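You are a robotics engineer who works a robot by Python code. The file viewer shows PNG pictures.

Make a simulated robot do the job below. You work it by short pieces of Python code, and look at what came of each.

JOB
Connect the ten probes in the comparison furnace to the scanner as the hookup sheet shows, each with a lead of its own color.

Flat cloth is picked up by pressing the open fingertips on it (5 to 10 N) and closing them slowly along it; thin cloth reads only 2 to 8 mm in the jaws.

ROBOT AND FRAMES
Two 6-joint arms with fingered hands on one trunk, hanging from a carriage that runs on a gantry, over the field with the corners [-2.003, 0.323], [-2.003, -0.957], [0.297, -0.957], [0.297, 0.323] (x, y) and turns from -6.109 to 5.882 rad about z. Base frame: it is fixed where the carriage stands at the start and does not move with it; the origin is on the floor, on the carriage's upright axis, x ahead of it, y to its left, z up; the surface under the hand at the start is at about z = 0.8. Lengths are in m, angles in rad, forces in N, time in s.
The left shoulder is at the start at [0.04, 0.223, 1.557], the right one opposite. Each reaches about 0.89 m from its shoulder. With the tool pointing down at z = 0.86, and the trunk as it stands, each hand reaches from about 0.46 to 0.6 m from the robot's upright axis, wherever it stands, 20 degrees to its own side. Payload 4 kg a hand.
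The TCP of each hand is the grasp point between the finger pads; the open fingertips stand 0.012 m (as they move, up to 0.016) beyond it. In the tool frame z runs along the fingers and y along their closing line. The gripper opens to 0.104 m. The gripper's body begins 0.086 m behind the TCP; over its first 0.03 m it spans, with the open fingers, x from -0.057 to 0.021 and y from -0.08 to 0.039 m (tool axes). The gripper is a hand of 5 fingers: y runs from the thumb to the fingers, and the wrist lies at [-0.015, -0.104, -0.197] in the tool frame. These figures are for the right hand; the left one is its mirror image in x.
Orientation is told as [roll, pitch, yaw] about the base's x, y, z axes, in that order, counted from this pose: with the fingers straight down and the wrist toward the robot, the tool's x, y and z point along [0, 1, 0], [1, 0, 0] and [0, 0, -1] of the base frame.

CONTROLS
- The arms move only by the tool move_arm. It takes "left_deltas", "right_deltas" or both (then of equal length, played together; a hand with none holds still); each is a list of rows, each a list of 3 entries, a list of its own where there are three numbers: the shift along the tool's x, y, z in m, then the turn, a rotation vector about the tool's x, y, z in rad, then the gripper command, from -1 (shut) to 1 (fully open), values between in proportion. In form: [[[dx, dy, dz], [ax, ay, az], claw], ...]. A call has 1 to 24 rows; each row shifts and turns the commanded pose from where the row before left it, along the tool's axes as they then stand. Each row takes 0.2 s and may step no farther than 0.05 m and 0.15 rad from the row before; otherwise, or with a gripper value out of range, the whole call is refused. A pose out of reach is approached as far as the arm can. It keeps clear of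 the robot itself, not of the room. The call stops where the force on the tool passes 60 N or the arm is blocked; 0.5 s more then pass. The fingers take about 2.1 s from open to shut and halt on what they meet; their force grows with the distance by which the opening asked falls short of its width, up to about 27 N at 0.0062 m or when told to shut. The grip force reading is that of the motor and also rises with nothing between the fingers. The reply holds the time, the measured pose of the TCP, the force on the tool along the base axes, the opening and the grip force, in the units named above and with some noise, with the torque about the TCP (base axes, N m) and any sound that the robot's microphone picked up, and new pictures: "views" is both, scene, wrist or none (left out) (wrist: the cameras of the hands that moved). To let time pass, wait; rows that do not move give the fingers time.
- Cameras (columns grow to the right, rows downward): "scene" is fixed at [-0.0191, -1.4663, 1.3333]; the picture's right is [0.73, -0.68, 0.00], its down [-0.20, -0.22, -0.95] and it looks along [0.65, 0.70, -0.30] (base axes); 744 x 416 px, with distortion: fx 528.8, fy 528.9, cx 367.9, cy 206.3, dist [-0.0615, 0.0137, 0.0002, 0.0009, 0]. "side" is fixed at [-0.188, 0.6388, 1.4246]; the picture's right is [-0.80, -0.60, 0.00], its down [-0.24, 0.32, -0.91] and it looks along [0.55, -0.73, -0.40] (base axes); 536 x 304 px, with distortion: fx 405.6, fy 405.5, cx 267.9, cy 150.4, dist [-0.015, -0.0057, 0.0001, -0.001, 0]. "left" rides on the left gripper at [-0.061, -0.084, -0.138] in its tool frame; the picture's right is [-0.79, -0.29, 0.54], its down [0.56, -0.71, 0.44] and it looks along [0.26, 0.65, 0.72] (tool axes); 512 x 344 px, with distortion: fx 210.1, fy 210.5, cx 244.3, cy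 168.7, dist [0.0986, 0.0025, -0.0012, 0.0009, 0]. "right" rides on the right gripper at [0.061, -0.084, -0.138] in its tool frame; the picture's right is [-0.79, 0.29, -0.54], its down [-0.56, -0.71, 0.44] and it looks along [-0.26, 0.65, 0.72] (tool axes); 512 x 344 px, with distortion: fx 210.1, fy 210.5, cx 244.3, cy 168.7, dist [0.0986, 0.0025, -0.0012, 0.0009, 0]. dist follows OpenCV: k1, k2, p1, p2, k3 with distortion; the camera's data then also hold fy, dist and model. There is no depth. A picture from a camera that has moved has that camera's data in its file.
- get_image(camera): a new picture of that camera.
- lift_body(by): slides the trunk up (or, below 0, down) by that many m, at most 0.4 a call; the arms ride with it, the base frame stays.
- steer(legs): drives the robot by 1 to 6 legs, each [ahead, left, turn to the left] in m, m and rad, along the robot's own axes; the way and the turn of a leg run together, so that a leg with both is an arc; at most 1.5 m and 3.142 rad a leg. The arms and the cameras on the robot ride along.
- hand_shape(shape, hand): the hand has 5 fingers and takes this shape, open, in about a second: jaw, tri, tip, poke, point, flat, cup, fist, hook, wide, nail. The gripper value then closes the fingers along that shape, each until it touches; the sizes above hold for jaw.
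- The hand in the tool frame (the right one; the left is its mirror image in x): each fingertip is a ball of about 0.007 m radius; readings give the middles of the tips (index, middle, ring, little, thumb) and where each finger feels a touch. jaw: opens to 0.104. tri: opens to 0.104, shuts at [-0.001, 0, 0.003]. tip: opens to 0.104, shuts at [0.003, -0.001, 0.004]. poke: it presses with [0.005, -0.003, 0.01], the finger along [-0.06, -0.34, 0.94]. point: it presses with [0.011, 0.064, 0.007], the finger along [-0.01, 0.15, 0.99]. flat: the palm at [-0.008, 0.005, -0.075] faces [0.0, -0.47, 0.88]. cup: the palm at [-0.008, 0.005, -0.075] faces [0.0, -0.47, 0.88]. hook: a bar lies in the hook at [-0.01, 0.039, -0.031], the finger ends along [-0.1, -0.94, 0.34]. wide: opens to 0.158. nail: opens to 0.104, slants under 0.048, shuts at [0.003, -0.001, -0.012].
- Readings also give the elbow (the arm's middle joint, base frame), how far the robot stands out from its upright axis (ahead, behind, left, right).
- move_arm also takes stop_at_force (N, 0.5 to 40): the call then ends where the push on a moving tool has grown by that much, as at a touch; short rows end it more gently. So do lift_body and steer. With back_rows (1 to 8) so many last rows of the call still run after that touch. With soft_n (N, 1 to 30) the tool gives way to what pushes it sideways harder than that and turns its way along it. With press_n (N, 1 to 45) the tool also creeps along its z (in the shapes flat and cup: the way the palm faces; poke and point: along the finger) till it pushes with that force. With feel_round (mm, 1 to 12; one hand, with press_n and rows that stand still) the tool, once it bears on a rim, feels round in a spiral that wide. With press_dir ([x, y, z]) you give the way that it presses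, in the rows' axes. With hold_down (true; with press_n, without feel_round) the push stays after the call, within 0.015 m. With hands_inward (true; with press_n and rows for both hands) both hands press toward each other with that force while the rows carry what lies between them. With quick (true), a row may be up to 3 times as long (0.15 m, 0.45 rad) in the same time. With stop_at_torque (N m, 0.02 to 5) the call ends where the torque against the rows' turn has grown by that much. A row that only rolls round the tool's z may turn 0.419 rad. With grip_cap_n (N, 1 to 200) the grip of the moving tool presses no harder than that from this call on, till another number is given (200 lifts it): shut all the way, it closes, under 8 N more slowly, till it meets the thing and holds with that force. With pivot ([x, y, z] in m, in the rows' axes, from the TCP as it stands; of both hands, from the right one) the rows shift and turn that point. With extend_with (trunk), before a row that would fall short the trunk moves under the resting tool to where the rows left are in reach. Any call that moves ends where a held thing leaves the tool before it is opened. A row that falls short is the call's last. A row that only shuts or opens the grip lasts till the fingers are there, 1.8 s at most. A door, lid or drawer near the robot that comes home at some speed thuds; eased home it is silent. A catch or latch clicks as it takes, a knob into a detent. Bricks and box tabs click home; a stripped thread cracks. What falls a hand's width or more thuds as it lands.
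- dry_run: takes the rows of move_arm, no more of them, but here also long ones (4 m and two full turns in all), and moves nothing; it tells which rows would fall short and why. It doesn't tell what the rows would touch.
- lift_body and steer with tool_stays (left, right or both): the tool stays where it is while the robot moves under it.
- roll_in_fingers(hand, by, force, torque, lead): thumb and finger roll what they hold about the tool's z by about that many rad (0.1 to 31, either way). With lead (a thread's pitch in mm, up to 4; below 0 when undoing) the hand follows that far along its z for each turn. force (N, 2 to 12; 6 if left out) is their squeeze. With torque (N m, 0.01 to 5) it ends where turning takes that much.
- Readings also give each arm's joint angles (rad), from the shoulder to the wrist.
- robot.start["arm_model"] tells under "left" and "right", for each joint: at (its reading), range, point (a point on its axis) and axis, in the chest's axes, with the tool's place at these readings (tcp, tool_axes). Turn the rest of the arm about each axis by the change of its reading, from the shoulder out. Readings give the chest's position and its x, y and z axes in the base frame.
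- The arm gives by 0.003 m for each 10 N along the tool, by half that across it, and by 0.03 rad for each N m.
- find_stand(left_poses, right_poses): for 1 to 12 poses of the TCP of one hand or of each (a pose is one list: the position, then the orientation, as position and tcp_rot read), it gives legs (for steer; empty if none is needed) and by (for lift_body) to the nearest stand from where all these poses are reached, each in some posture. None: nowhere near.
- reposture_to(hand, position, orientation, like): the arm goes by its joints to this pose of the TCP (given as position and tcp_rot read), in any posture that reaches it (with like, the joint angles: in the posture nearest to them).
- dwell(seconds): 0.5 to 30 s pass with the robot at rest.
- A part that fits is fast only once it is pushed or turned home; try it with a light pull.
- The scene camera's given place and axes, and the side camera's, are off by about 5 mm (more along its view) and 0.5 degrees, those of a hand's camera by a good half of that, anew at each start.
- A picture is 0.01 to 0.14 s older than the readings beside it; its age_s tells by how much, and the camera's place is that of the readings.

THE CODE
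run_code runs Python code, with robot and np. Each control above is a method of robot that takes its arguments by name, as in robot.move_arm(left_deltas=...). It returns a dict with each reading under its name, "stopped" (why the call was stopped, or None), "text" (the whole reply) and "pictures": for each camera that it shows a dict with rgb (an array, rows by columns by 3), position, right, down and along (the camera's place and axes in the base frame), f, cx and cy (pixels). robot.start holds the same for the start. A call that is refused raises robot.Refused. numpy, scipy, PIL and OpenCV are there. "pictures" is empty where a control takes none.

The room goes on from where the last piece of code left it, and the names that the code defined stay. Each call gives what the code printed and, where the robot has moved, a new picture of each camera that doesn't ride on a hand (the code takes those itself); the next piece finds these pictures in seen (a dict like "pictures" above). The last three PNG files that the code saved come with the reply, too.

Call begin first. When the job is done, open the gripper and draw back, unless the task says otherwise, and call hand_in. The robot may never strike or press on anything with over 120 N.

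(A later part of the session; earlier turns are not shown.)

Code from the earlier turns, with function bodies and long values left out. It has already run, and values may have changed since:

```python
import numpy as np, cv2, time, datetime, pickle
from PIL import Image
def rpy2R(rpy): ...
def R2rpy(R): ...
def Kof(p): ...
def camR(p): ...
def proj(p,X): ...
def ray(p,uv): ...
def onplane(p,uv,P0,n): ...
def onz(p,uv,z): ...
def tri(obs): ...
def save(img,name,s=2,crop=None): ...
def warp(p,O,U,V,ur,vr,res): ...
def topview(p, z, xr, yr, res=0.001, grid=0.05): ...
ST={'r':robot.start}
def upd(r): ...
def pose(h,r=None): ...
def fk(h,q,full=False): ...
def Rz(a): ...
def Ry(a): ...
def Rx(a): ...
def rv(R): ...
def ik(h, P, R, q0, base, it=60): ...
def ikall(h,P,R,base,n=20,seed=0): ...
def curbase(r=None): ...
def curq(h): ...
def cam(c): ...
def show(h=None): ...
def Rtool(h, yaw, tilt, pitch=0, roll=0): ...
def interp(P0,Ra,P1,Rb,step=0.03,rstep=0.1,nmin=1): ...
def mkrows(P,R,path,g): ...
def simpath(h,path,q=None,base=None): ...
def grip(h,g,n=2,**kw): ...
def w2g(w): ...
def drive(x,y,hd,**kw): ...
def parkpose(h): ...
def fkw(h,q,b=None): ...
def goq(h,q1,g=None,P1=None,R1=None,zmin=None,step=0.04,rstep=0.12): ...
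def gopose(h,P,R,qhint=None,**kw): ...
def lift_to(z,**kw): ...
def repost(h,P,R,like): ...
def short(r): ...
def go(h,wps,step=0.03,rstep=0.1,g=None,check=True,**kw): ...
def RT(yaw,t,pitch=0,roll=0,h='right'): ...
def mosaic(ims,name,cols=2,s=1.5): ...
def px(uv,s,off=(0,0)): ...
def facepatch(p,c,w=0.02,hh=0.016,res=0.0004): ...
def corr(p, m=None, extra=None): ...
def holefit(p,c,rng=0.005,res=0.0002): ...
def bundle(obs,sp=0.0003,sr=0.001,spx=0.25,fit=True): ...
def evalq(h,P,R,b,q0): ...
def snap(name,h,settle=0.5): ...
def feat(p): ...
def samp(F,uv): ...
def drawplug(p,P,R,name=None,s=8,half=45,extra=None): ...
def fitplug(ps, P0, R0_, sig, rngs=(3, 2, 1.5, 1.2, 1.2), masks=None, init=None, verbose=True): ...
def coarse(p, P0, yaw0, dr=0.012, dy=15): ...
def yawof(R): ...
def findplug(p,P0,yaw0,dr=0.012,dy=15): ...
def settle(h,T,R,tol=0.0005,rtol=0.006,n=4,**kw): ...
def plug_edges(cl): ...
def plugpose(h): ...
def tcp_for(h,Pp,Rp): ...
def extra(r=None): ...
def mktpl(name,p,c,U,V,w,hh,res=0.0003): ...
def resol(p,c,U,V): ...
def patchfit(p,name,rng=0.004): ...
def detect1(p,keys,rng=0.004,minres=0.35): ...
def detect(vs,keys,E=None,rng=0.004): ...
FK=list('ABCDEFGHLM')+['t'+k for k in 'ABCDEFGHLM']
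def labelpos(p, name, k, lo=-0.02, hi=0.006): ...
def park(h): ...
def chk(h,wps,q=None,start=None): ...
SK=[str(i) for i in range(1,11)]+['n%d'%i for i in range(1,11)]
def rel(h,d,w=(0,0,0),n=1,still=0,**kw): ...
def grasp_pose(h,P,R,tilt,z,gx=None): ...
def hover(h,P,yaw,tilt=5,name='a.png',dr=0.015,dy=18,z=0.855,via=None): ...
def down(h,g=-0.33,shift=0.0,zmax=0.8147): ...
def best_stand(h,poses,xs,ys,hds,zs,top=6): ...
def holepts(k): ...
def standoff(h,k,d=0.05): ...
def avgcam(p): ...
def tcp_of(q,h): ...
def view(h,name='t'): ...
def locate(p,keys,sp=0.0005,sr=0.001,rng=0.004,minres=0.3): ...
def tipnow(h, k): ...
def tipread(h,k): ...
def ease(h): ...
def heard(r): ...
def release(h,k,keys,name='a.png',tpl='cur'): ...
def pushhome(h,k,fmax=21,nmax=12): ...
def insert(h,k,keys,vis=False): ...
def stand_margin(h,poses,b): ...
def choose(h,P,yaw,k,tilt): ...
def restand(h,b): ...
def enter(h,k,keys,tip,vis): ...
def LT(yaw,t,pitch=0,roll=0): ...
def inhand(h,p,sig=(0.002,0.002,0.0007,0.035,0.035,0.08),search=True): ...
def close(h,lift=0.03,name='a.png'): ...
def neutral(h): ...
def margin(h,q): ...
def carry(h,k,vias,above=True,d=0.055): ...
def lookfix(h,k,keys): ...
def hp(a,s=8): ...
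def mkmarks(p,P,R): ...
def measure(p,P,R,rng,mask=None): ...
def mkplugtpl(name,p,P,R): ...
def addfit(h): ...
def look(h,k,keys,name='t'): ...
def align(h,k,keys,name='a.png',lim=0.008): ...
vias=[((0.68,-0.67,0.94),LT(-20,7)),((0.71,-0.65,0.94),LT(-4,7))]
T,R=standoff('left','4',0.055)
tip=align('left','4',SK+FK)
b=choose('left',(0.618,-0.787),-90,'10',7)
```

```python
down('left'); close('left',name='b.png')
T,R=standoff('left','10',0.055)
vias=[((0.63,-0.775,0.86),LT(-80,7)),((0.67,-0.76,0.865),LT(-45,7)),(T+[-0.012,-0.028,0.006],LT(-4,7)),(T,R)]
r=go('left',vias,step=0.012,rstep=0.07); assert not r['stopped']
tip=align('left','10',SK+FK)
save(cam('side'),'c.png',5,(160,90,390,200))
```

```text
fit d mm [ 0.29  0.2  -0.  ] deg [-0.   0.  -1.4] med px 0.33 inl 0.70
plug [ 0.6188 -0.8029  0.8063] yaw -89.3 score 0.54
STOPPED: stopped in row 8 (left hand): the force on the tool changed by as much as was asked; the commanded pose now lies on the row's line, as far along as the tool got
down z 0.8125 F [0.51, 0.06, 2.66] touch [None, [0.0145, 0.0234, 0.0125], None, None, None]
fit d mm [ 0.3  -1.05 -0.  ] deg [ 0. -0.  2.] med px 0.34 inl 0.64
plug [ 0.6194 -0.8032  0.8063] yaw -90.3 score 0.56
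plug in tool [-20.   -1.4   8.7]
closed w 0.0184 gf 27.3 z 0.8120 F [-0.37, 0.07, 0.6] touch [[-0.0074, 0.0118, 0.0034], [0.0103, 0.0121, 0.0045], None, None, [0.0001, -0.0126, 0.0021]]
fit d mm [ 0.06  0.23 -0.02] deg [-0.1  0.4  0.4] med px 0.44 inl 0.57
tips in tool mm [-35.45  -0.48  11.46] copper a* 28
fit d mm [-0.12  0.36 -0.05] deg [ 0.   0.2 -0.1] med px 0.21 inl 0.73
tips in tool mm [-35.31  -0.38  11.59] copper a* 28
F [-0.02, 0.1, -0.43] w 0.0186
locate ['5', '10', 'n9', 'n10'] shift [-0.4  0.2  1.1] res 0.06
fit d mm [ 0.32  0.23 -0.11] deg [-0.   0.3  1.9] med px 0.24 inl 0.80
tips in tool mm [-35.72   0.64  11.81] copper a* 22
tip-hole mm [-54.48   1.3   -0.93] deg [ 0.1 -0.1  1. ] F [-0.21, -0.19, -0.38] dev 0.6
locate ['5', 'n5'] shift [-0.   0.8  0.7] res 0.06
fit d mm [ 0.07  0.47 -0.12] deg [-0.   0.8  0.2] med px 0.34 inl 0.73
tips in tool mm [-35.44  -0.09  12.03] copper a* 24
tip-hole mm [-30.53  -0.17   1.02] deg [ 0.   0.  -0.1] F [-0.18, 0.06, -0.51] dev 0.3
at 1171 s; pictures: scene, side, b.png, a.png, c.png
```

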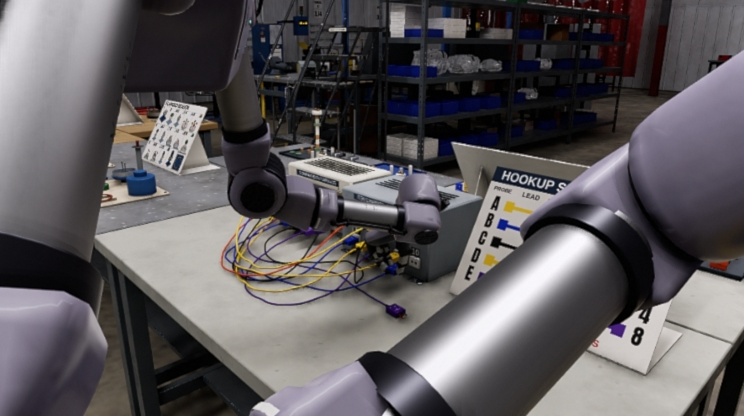

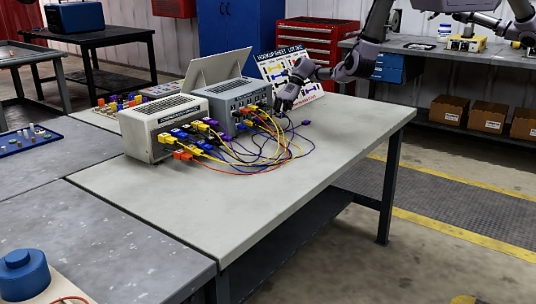

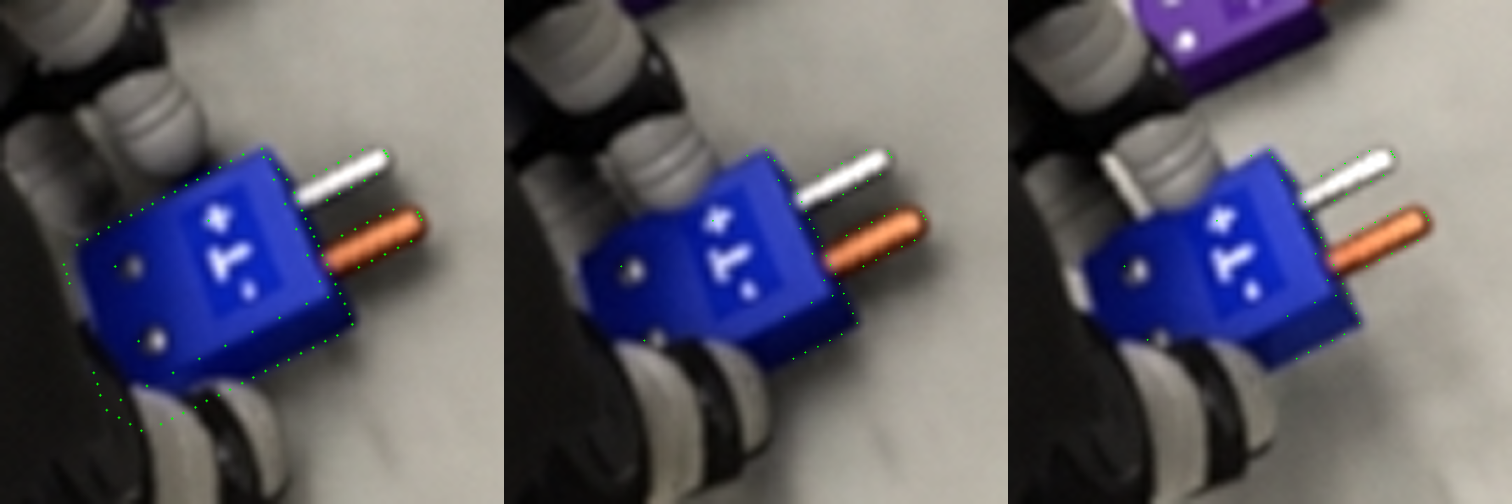

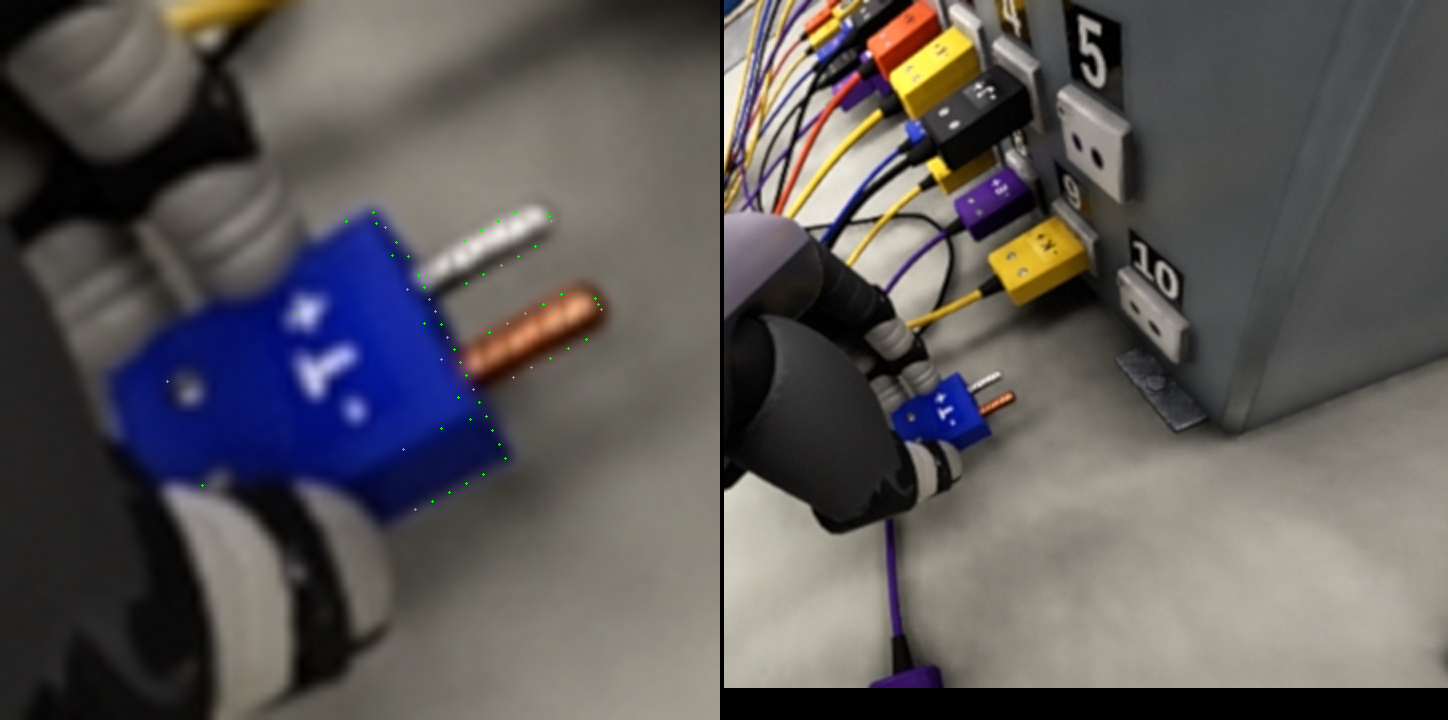

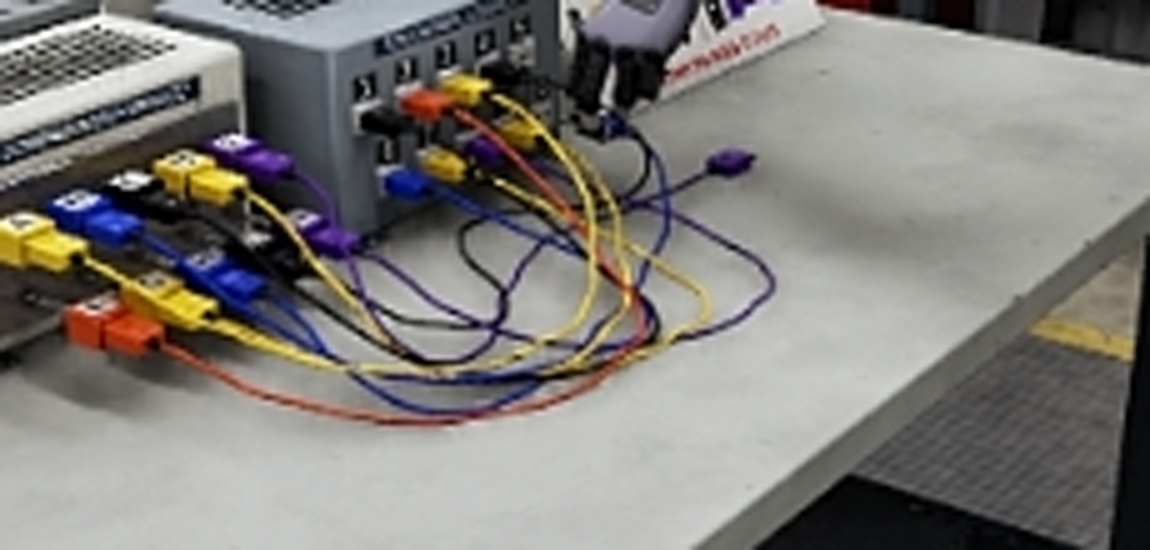

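```python
enter('left','10',SK+FK,tip,False); pushhome('left','10'); release('left','10',FK+SK)
save(cam('side'),'c.png',5,(160,90,390,200))
```

```text
tip(read) mm [-2.2 -1.1 -1.6] F [-0.2, 0.41, -0.34] T [0.0, 0.01, 0.01] w 0.018
  tip(read) mm [-2.4 -0.3 -0.3] F [-0.59, 0.42, -0.27] T [-0.04, 0.01, -0.01] w 0.018
STOPPED: stopped in row 10 (left hand): the force on the tool changed by as much as was asked; the commanded pose now lies on the row's line, as far along as the tool got
  tip(read) mm [ 3.4  0.3 -0. ] F [-0.05, 1.51, -0.88] T [0.03, 0.0, 0.04] w 0.0179
  push [5.5 1.2 0.7] F [-3.3  1.2 -0.1] 
  push [ 5.7  1.7 -1.7] F [-4.7  0.4 -0.3] 
  push [ 9.2 -0.2  0.1] F [-4.4  0.1 -0.2] 
  push [10.9  1.1  0.5] F [-7.8  0.2 -0.1] 
  push [11.7  1.1  0.5] F [-10.5   0.1   0.7] 
  push [13.   1.1 -1.3] F [-13.7  -0.3   2.7] 
  push [17.   1.7 -0.6] F [-12.   -0.8   1.5] snap
  push [17.1  1.5 -0.4] F [-12.5  -0.1  -1.1] 
  eased F [-4.04, 0.95, -4.2]
locate ['5', 'n3', 'n4', 'n5', 'n9', 'n10'] shift [-0.1  0.5  0.1] res 0.12
AFTER RELEASE 10 gap 0.0 side 0.2 sc 0.97
at 1196 s; pictures: scene, side, a.png, c.png
```

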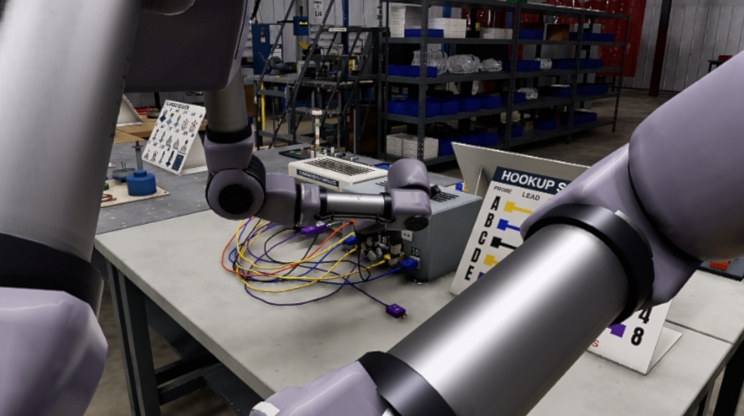

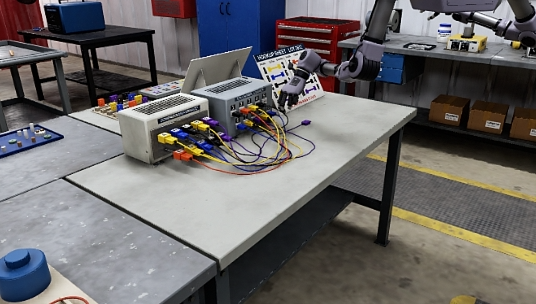

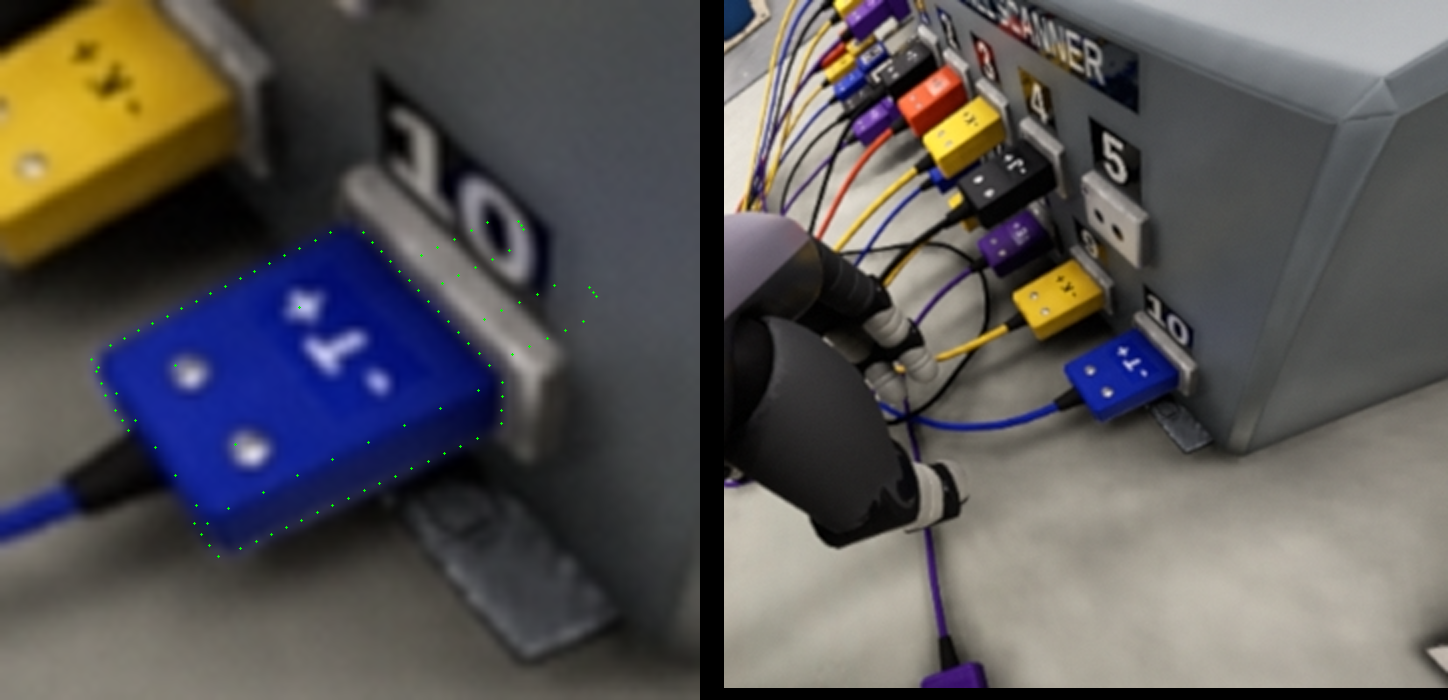

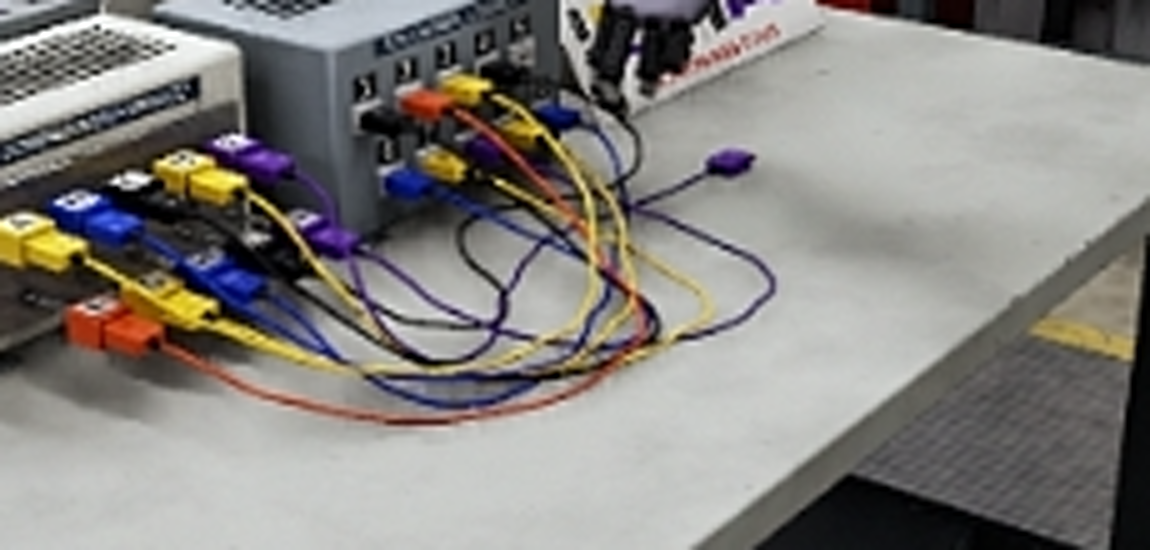

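```python
go('left',[((0.72,-0.74,0.93),LT(-5,7)),((0.70,-0.77,0.92),LT(-50,7))])
b=choose('left',(0.688,-0.794),-93,'5',7); print(b)
restand('left',b)
hover('left',(0.688,-0.814),-93,7,via=[((0.69,-0.78,0.90),LT(-78,7))]); show('left')
```

```text
now 0.13 best (np.float64(0.24879636222261461), (0.2, -0.953, -0.25, 1.44))
(0.2, -0.953, -0.25, 1.44)
stand [ 0.2022 -0.9543 -0.252   1.4396] [ 0.6984 -0.7701  0.9186]
fit d mm [ 0.59 -0.18 -0.  ] deg [0.  0.  0.9] med px 0.21 inl 0.79
plug [ 0.6881 -0.8185  0.8063] yaw -95.1 score 0.67
left P [0.6903, -0.7779, 0.8551] rpy [-0.123, -0.005, -0.047] F [-0.6, 0.1, -0.2] w 0.0487 gf 0.1 q [-0.164, 0.058, 0.0, 1.672, 0.017, -0.85, 0.265]
base [ 0.2022 -0.9543 -0.252   1.4396] t 1204.6
at 1205 s; pictures: scene, side, a.png
```

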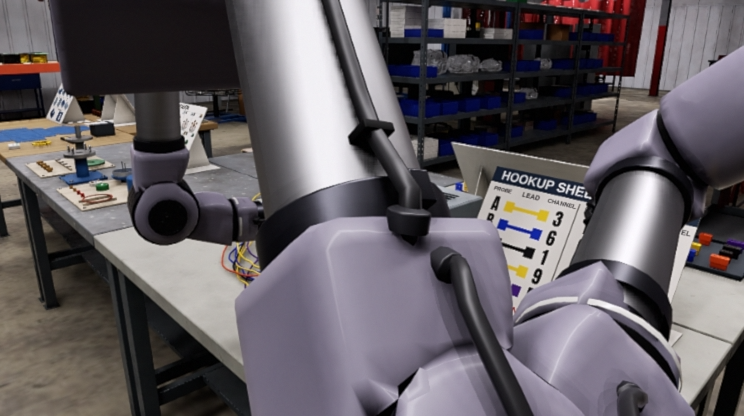

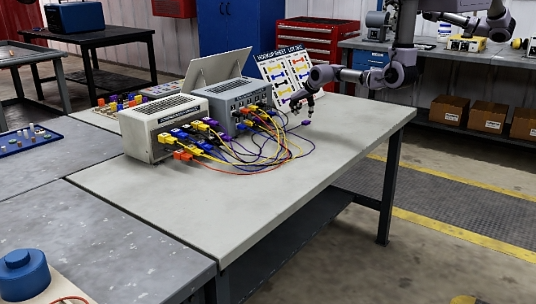

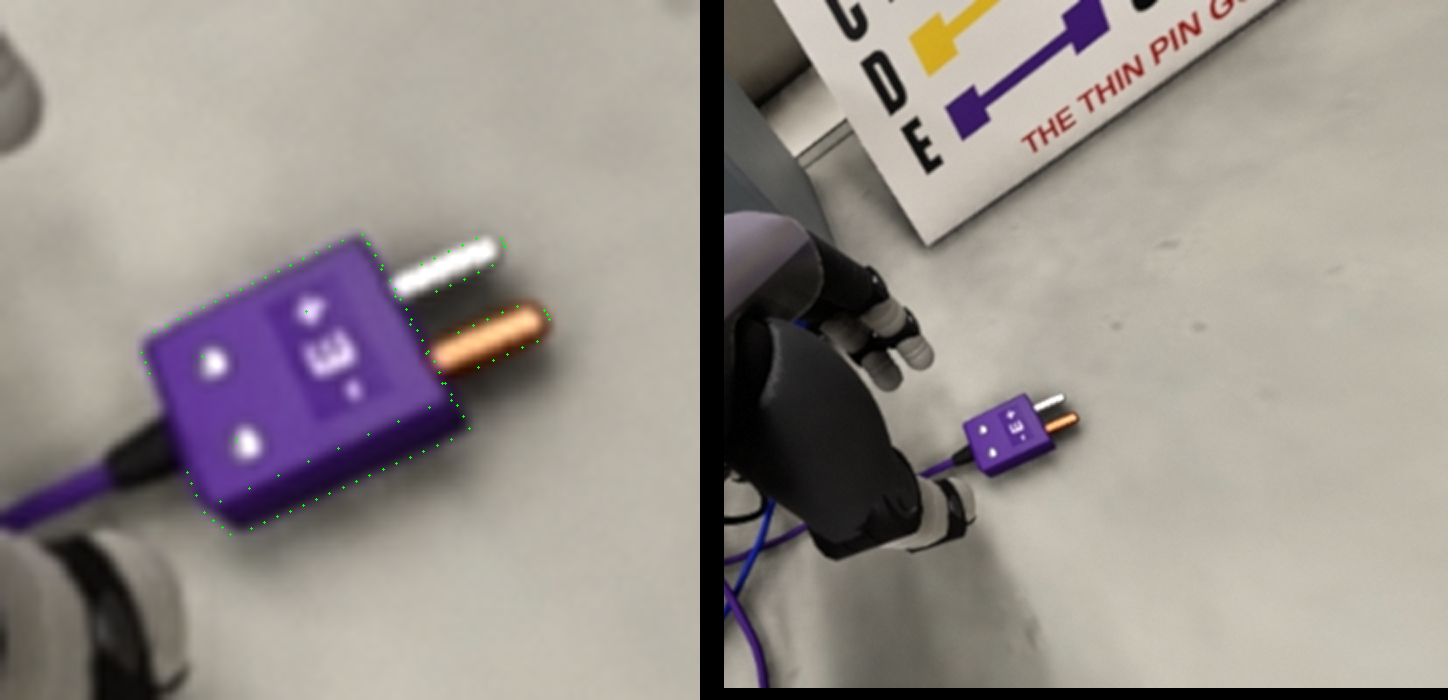

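```python
down('left'); close('left',name='b.png')
T,R=standoff('left','5',0.055)
vias=[((0.69,-0.775,0.875),LT(-85,7)),((0.695,-0.745,0.905),LT(-55,7))]
chk('left',vias+[((0.72,-0.715,0.915),LT(-15,7)),(T,R),(T+[0.07,0,0],R)])
r=go('left',vias,step=0.01,rstep=0.06); assert not r['stopped']
grip('left',-1,3); print(ST['r']['left_mean force'])
save(view('left'),'a.png',2)
save(cam('side'),'c.png',5,(160,90,390,200))
```

```text
fit d mm [ 0.07 -0.39 -0.  ] deg [-0.  -0.   1.1] med px 0.37 inl 0.64
plug [ 0.6881 -0.8186  0.8063] yaw -94.0 score 0.52
STOPPED: stopped in row 8 (left hand): the force on the tool changed by as much as was asked; the commanded pose now lies on the row's line, as far along as the tool got
down z 0.8130 F [-0.51, 0.49, 1.68] touch [None, [0.0149, 0.022, 0.012], None, None, None]
fit d mm [-0.26 -0.46 -0.  ] deg [-0.  -0.  -0.8] med px 0.21 inl 0.73
plug [ 0.6873 -0.8183  0.8063] yaw -94.8 score 0.48
plug in tool [-18.6  -2.1   8.9]
closed w 0.0179 gf 27.2 z 0.8134 F [0.62, -0.07, 1.11] touch [[-0.0065, 0.0137, 0.0043], [0.0098, 0.0135, 0.0046], None, None, [0.0009, -0.0115, 0.0033]]
fit d mm [ 0.26 -0.14 -0.03] deg [-0.1  0.4 -0.9] med px 0.47 inl 0.55
tips in tool mm [-35.04  -0.18  11.22] copper a* 30
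fit d mm [-0.08 -0.06 -0.08] deg [-0.   0.3  0.4] med px 0.13 inl 0.69
tips in tool mm [-34.94   0.14  11.43] copper a* 29
F [0.13, 0.16, -0.11] w 0.0179
[ 0.69  -0.775  0.875] [-0.18  0.04  1.74 -0.11 -0.91  0.44] err 0.0000 marg 0.27 j6 0.85
[ 0.695 -0.745  0.905] [-0.15 -0.02  1.74 -0.48 -1.11  1.  ] err 0.0000 marg 0.23 j6 0.92
[ 0.72  -0.715  0.915] [ 0.07 -0.04  1.51 -0.69 -1.48  1.63] err 0.0000 marg 0.20 j6 1.13
[ 0.7418 -0.6949  0.9116] [ 0.2   0.    1.33 -0.64 -1.61  1.89] err 0.0000 marg 0.22 j6 1.50
[ 0.8118 -0.6949  0.9116] [ 0.43  0.04  1.01 -0.62 -1.52  1.93] err 0.0000 marg 0.26 j6 1.52
[-0.03, -0.29, -0.34]
at 1218 s; pictures: scene, side, b.png, a.png, c.png
```

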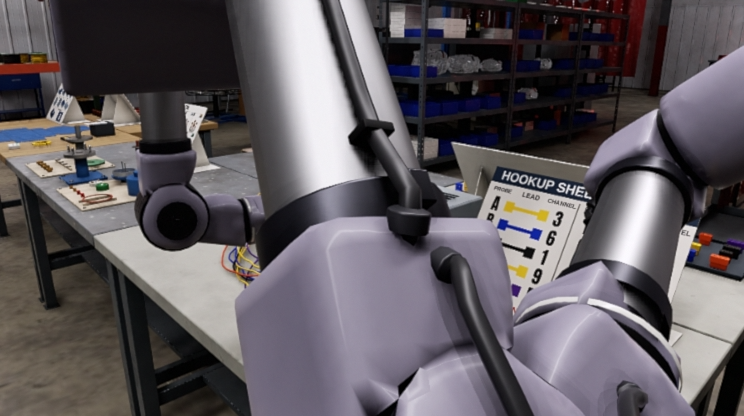

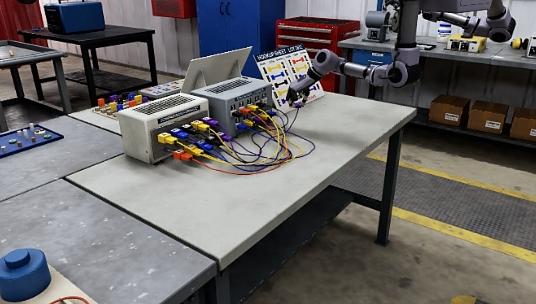

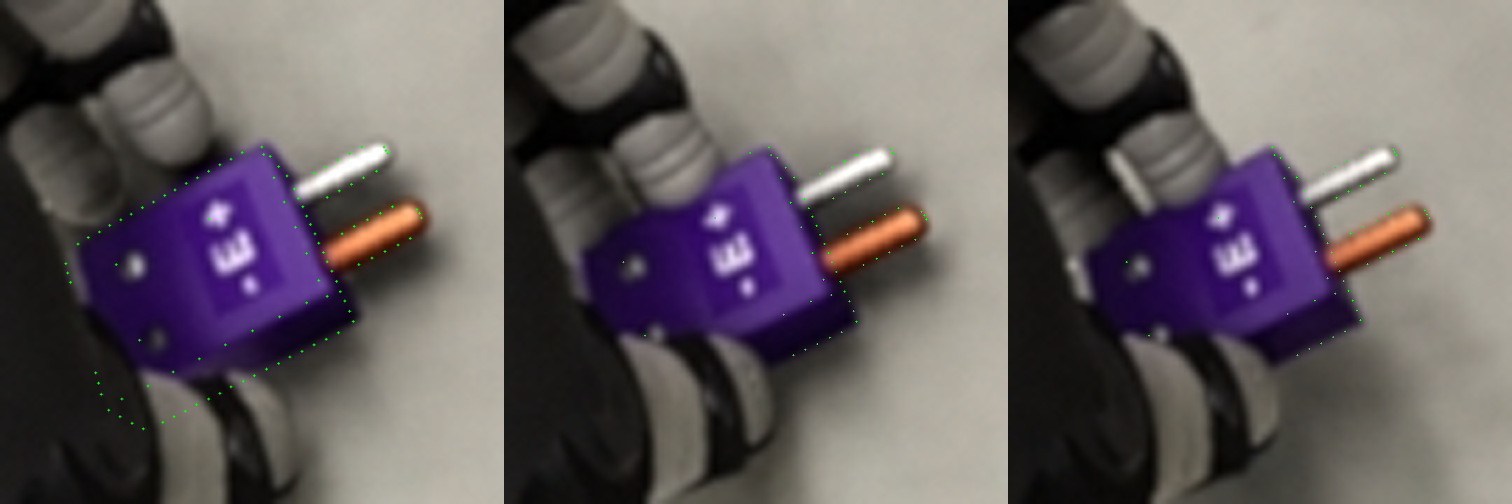

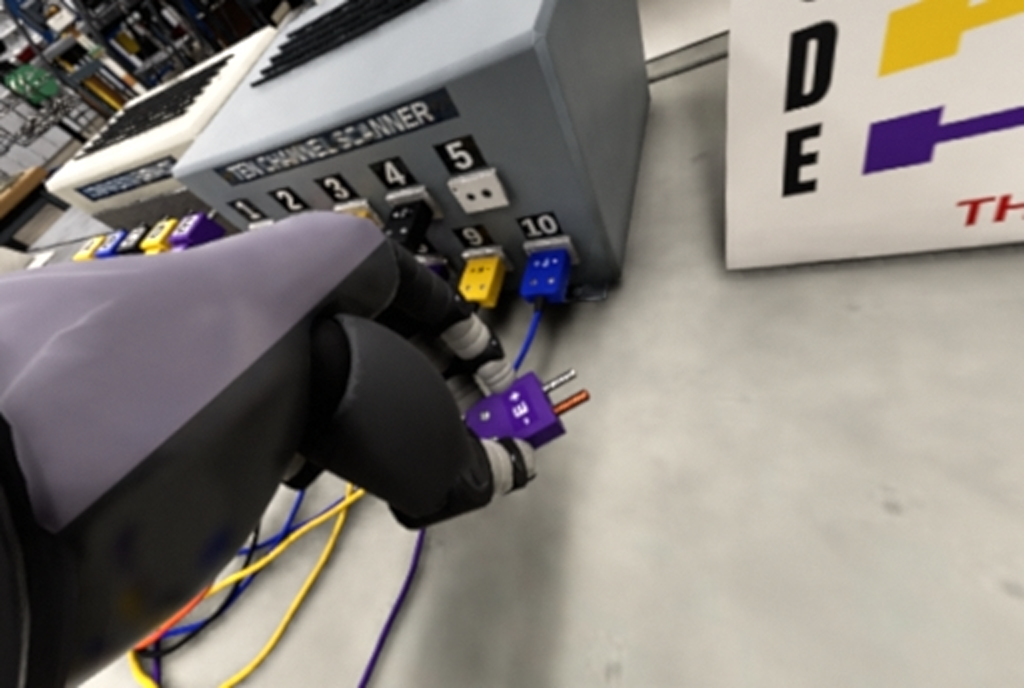

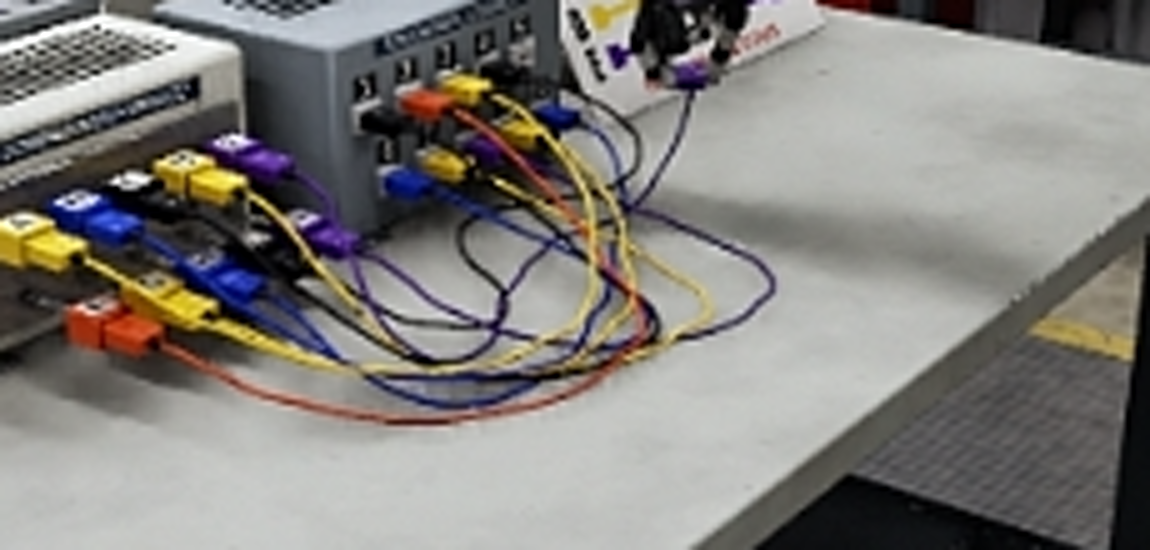

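```python
r=go('left',[((0.72,-0.715,0.917),LT(-15,7)),(T,R)],step=0.01,rstep=0.06); assert not r['stopped']
tip=align('left','5',SK+FK)
save(cam('side'),'c.png',5,(160,90,390,200))
```

```text
locate ['5', 'n4', 'n5', 'n10'] shift [-0.3 -0.3  1. ] res 0.15
fit d mm [ 0.38 -0.78 -0.08] deg [ 0.  -0.1  4.3] med px 0.47 inl 0.54
tips in tool mm [-35.37   1.68  11.29] copper a* 23
tip-hole mm [-56.81  -1.24  -0.73] deg [0.1 0.  0.3] F [0.03, 0.24, -0.04] dev 1.6
locate: NO landmarks
fit d mm [ 0.29 -0.53 -0.11] deg [0.  0.5 1.4] med px 0.24 inl 0.70
tips in tool mm [-35.28   0.27  11.63] copper a* 23
tip-hole mm [-29.36   0.43  -0.11] deg [-0.1  0.1  0.4] F [0.13, 0.0, -0.5] dev 0.3
at 1225 s; pictures: scene, side, a.png, c.png
```

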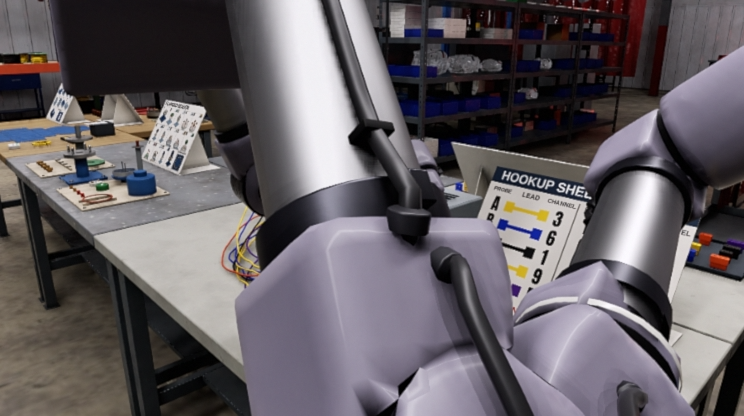

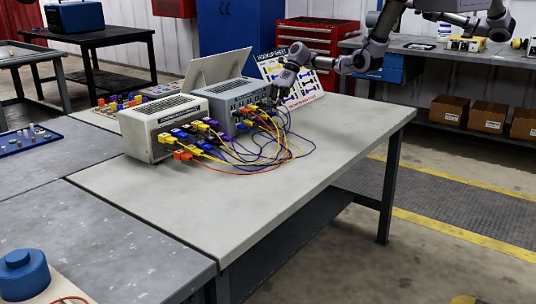

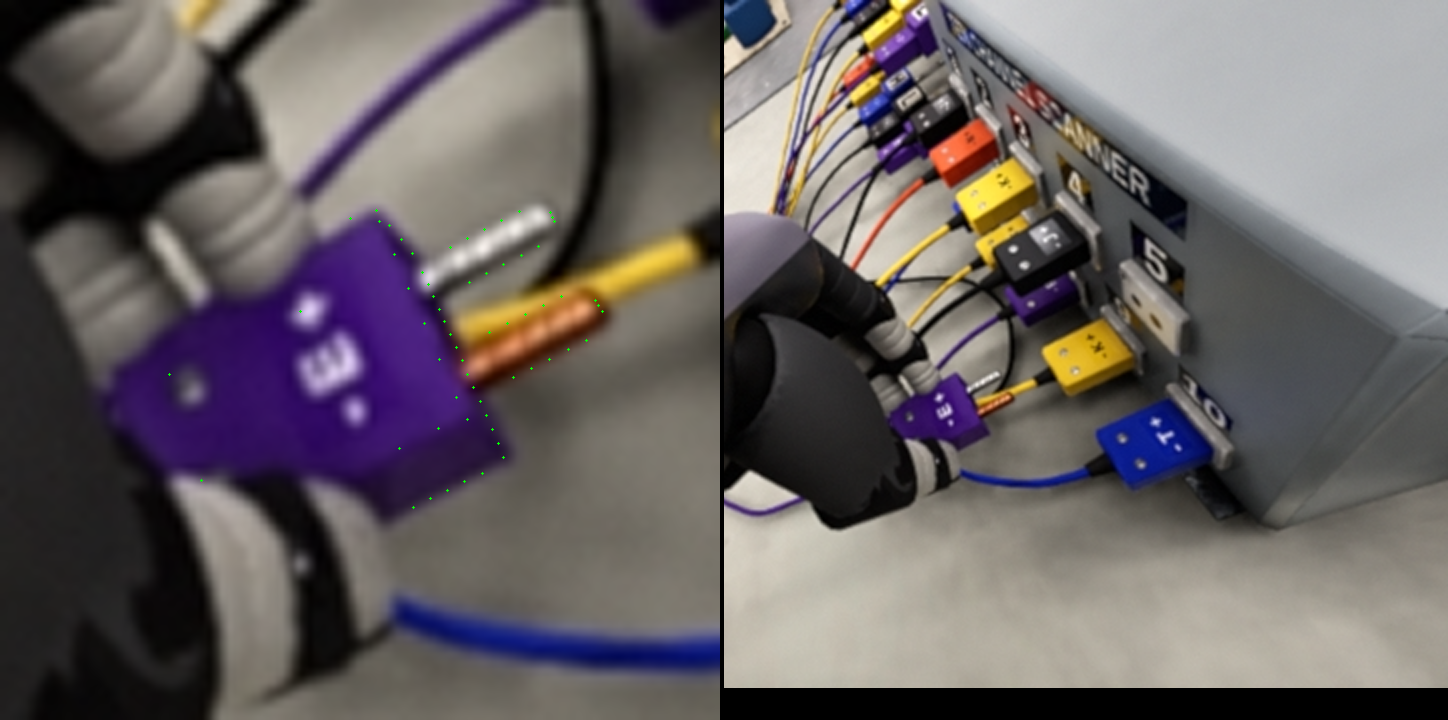

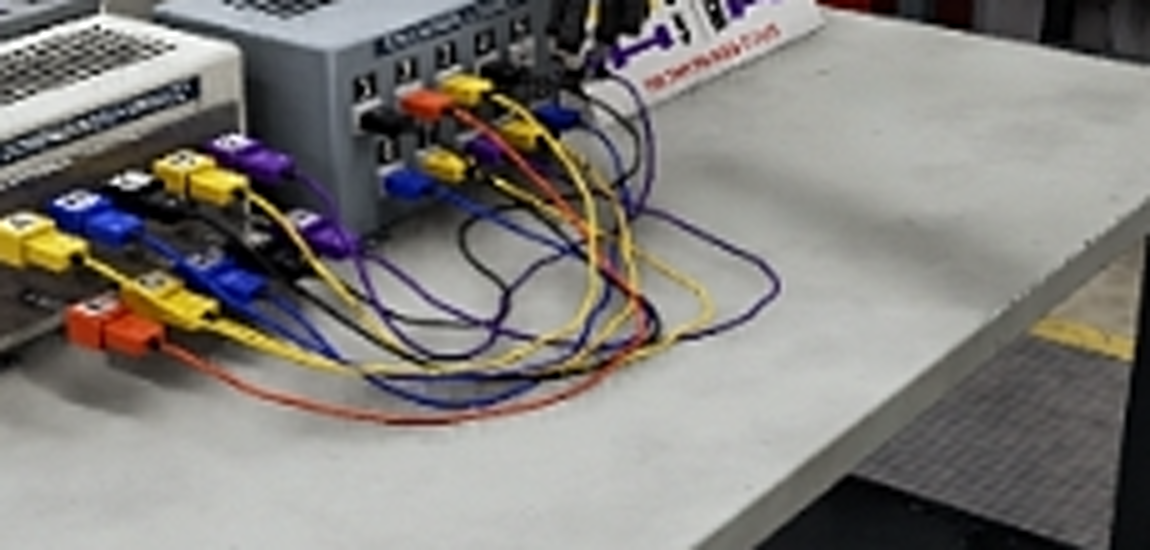

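```python
enter('left','5',SK+FK,tip+[0,0,0.0004],False); pushhome('left','5'); release('left','5',FK+SK)
save(cam('side'),'c.png',5,(160,90,390,200))
```

```text
tip(read) mm [-4.5 -0.2  0. ] F [0.37, 0.24, -0.71] T [-0.03, -0.05, 0.04] w 0.0167
  tip(read) mm [ 4.3  0.5 -0.7] F [-3.34, 0.38, -0.99] T [0.05, 0.01, -0.02] w 0.0167
  push [ 8.4  1.6 -0.8] F [-4.1  0.1 -0.4] 
  push [10.   0.6 -0.3] F [-7.1 -0.1  0.1] 
  push [10.5  1.9 -1.1] F [-10.5  -0.6   1.1] 
  push [11.8  0.2 -1.9] F [-11.7  -0.1   0.4] 
  push [15.3  1.  -0.1] F [-9.3 -0.9 -0.3] snap
  push [16.1  2.3  0.4] F [-14.   -1.4   2.1] 
  eased F [-4.67, 0.84, -2.28]
locate ['n4', 'n5'] shift [-0.6 -0.1 -0.1] res 0.05
AFTER RELEASE 5 gap -0.4 side 0.2 sc 0.98
at 1245 s; pictures: scene, side, a.png, c.png
```

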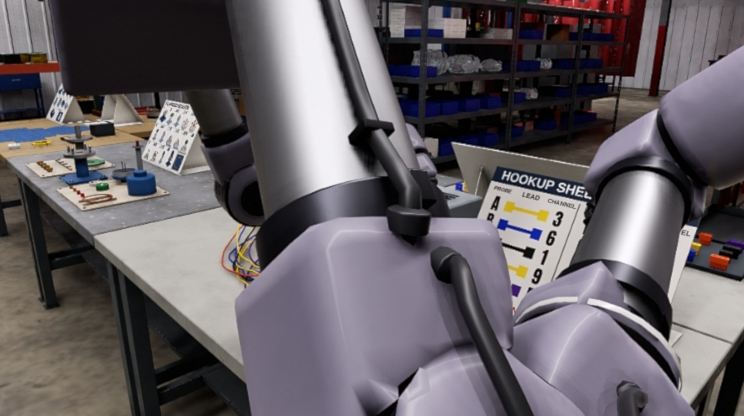

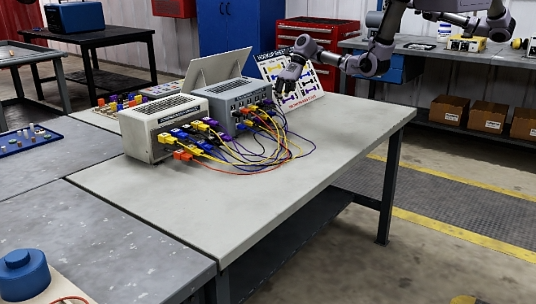

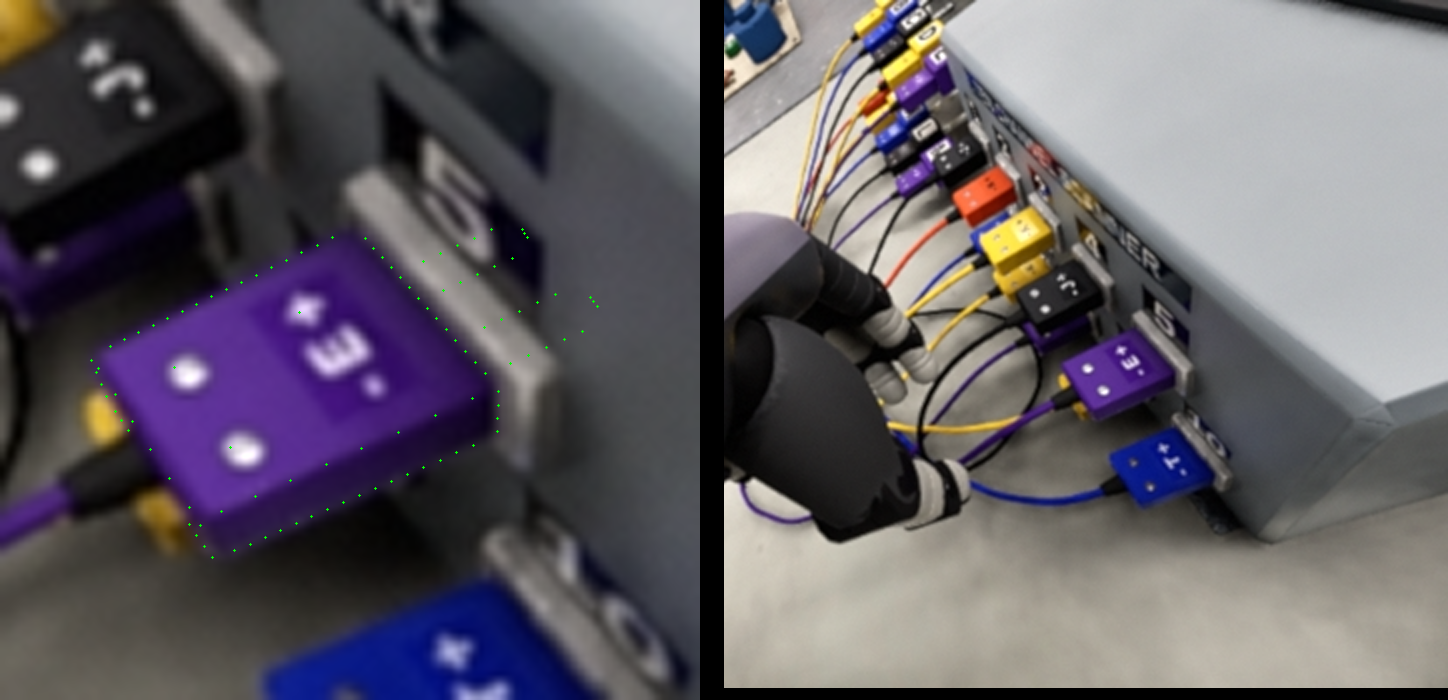

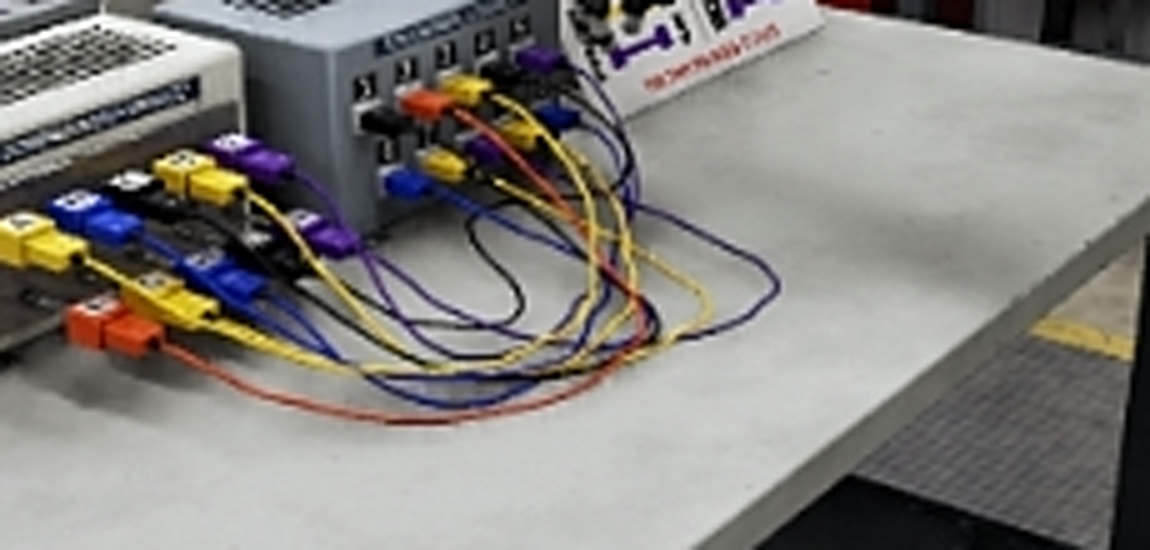

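```python
go('left',((0.72,-0.69,0.97),LT(0,10)))
FIN={}
def shot(nm,P,R):
    go('left',(P,R)); p=locate(snap('fin'+nm,'left'),FK+SK); FIN[nm]=p; return p
for nm,P,R in [('s1',(0.70,-0.66,0.96),LT(0,15)),('s2',(0.70,-0.56,0.965),LT(0,15)),('s3',(0.70,-0.47,0.97),LT(0,15))]:
    shot(nm,P,R)
Image.fromarray(np.vstack([cv2.resize(FIN[n]['rgb'][:,130:470],None,fx=3,fy=3,interpolation=cv2.INTER_CUBIC)[100:900] for n in('s1','s2')])).save('a.png')
save(FIN['s3'],'b.png',2.5); show('left')
```

```text
locate ['n2', 'n3', 'n4', 'n5', 'n10'] shift [-0.1  0.9 -0. ] res 0.07
locate ['tD', 'tE', 'tM', 'n1', 'n2', 'n3', 'n8'] shift [0.6 0.1 0.2] res 0.13
locate ['tB', 'tC', 'tD', 'tE', 'tM', 'n1'] shift [0.1 0.  0.1] res 0.13
left P [0.6989, -0.4692, 0.97] rpy [-0.264, 0.002, 1.578] F [-0.3, 0.4, -0.6] w 0.0342 gf 0.0 q [-0.213, 0.667, 0.0, 1.726, -0.038, -1.517, 2.065]
base [ 0.2022 -0.9543 -0.252   1.4401] t 1249.9
at 1250 s; pictures: scene, side, a.png, b.png
```

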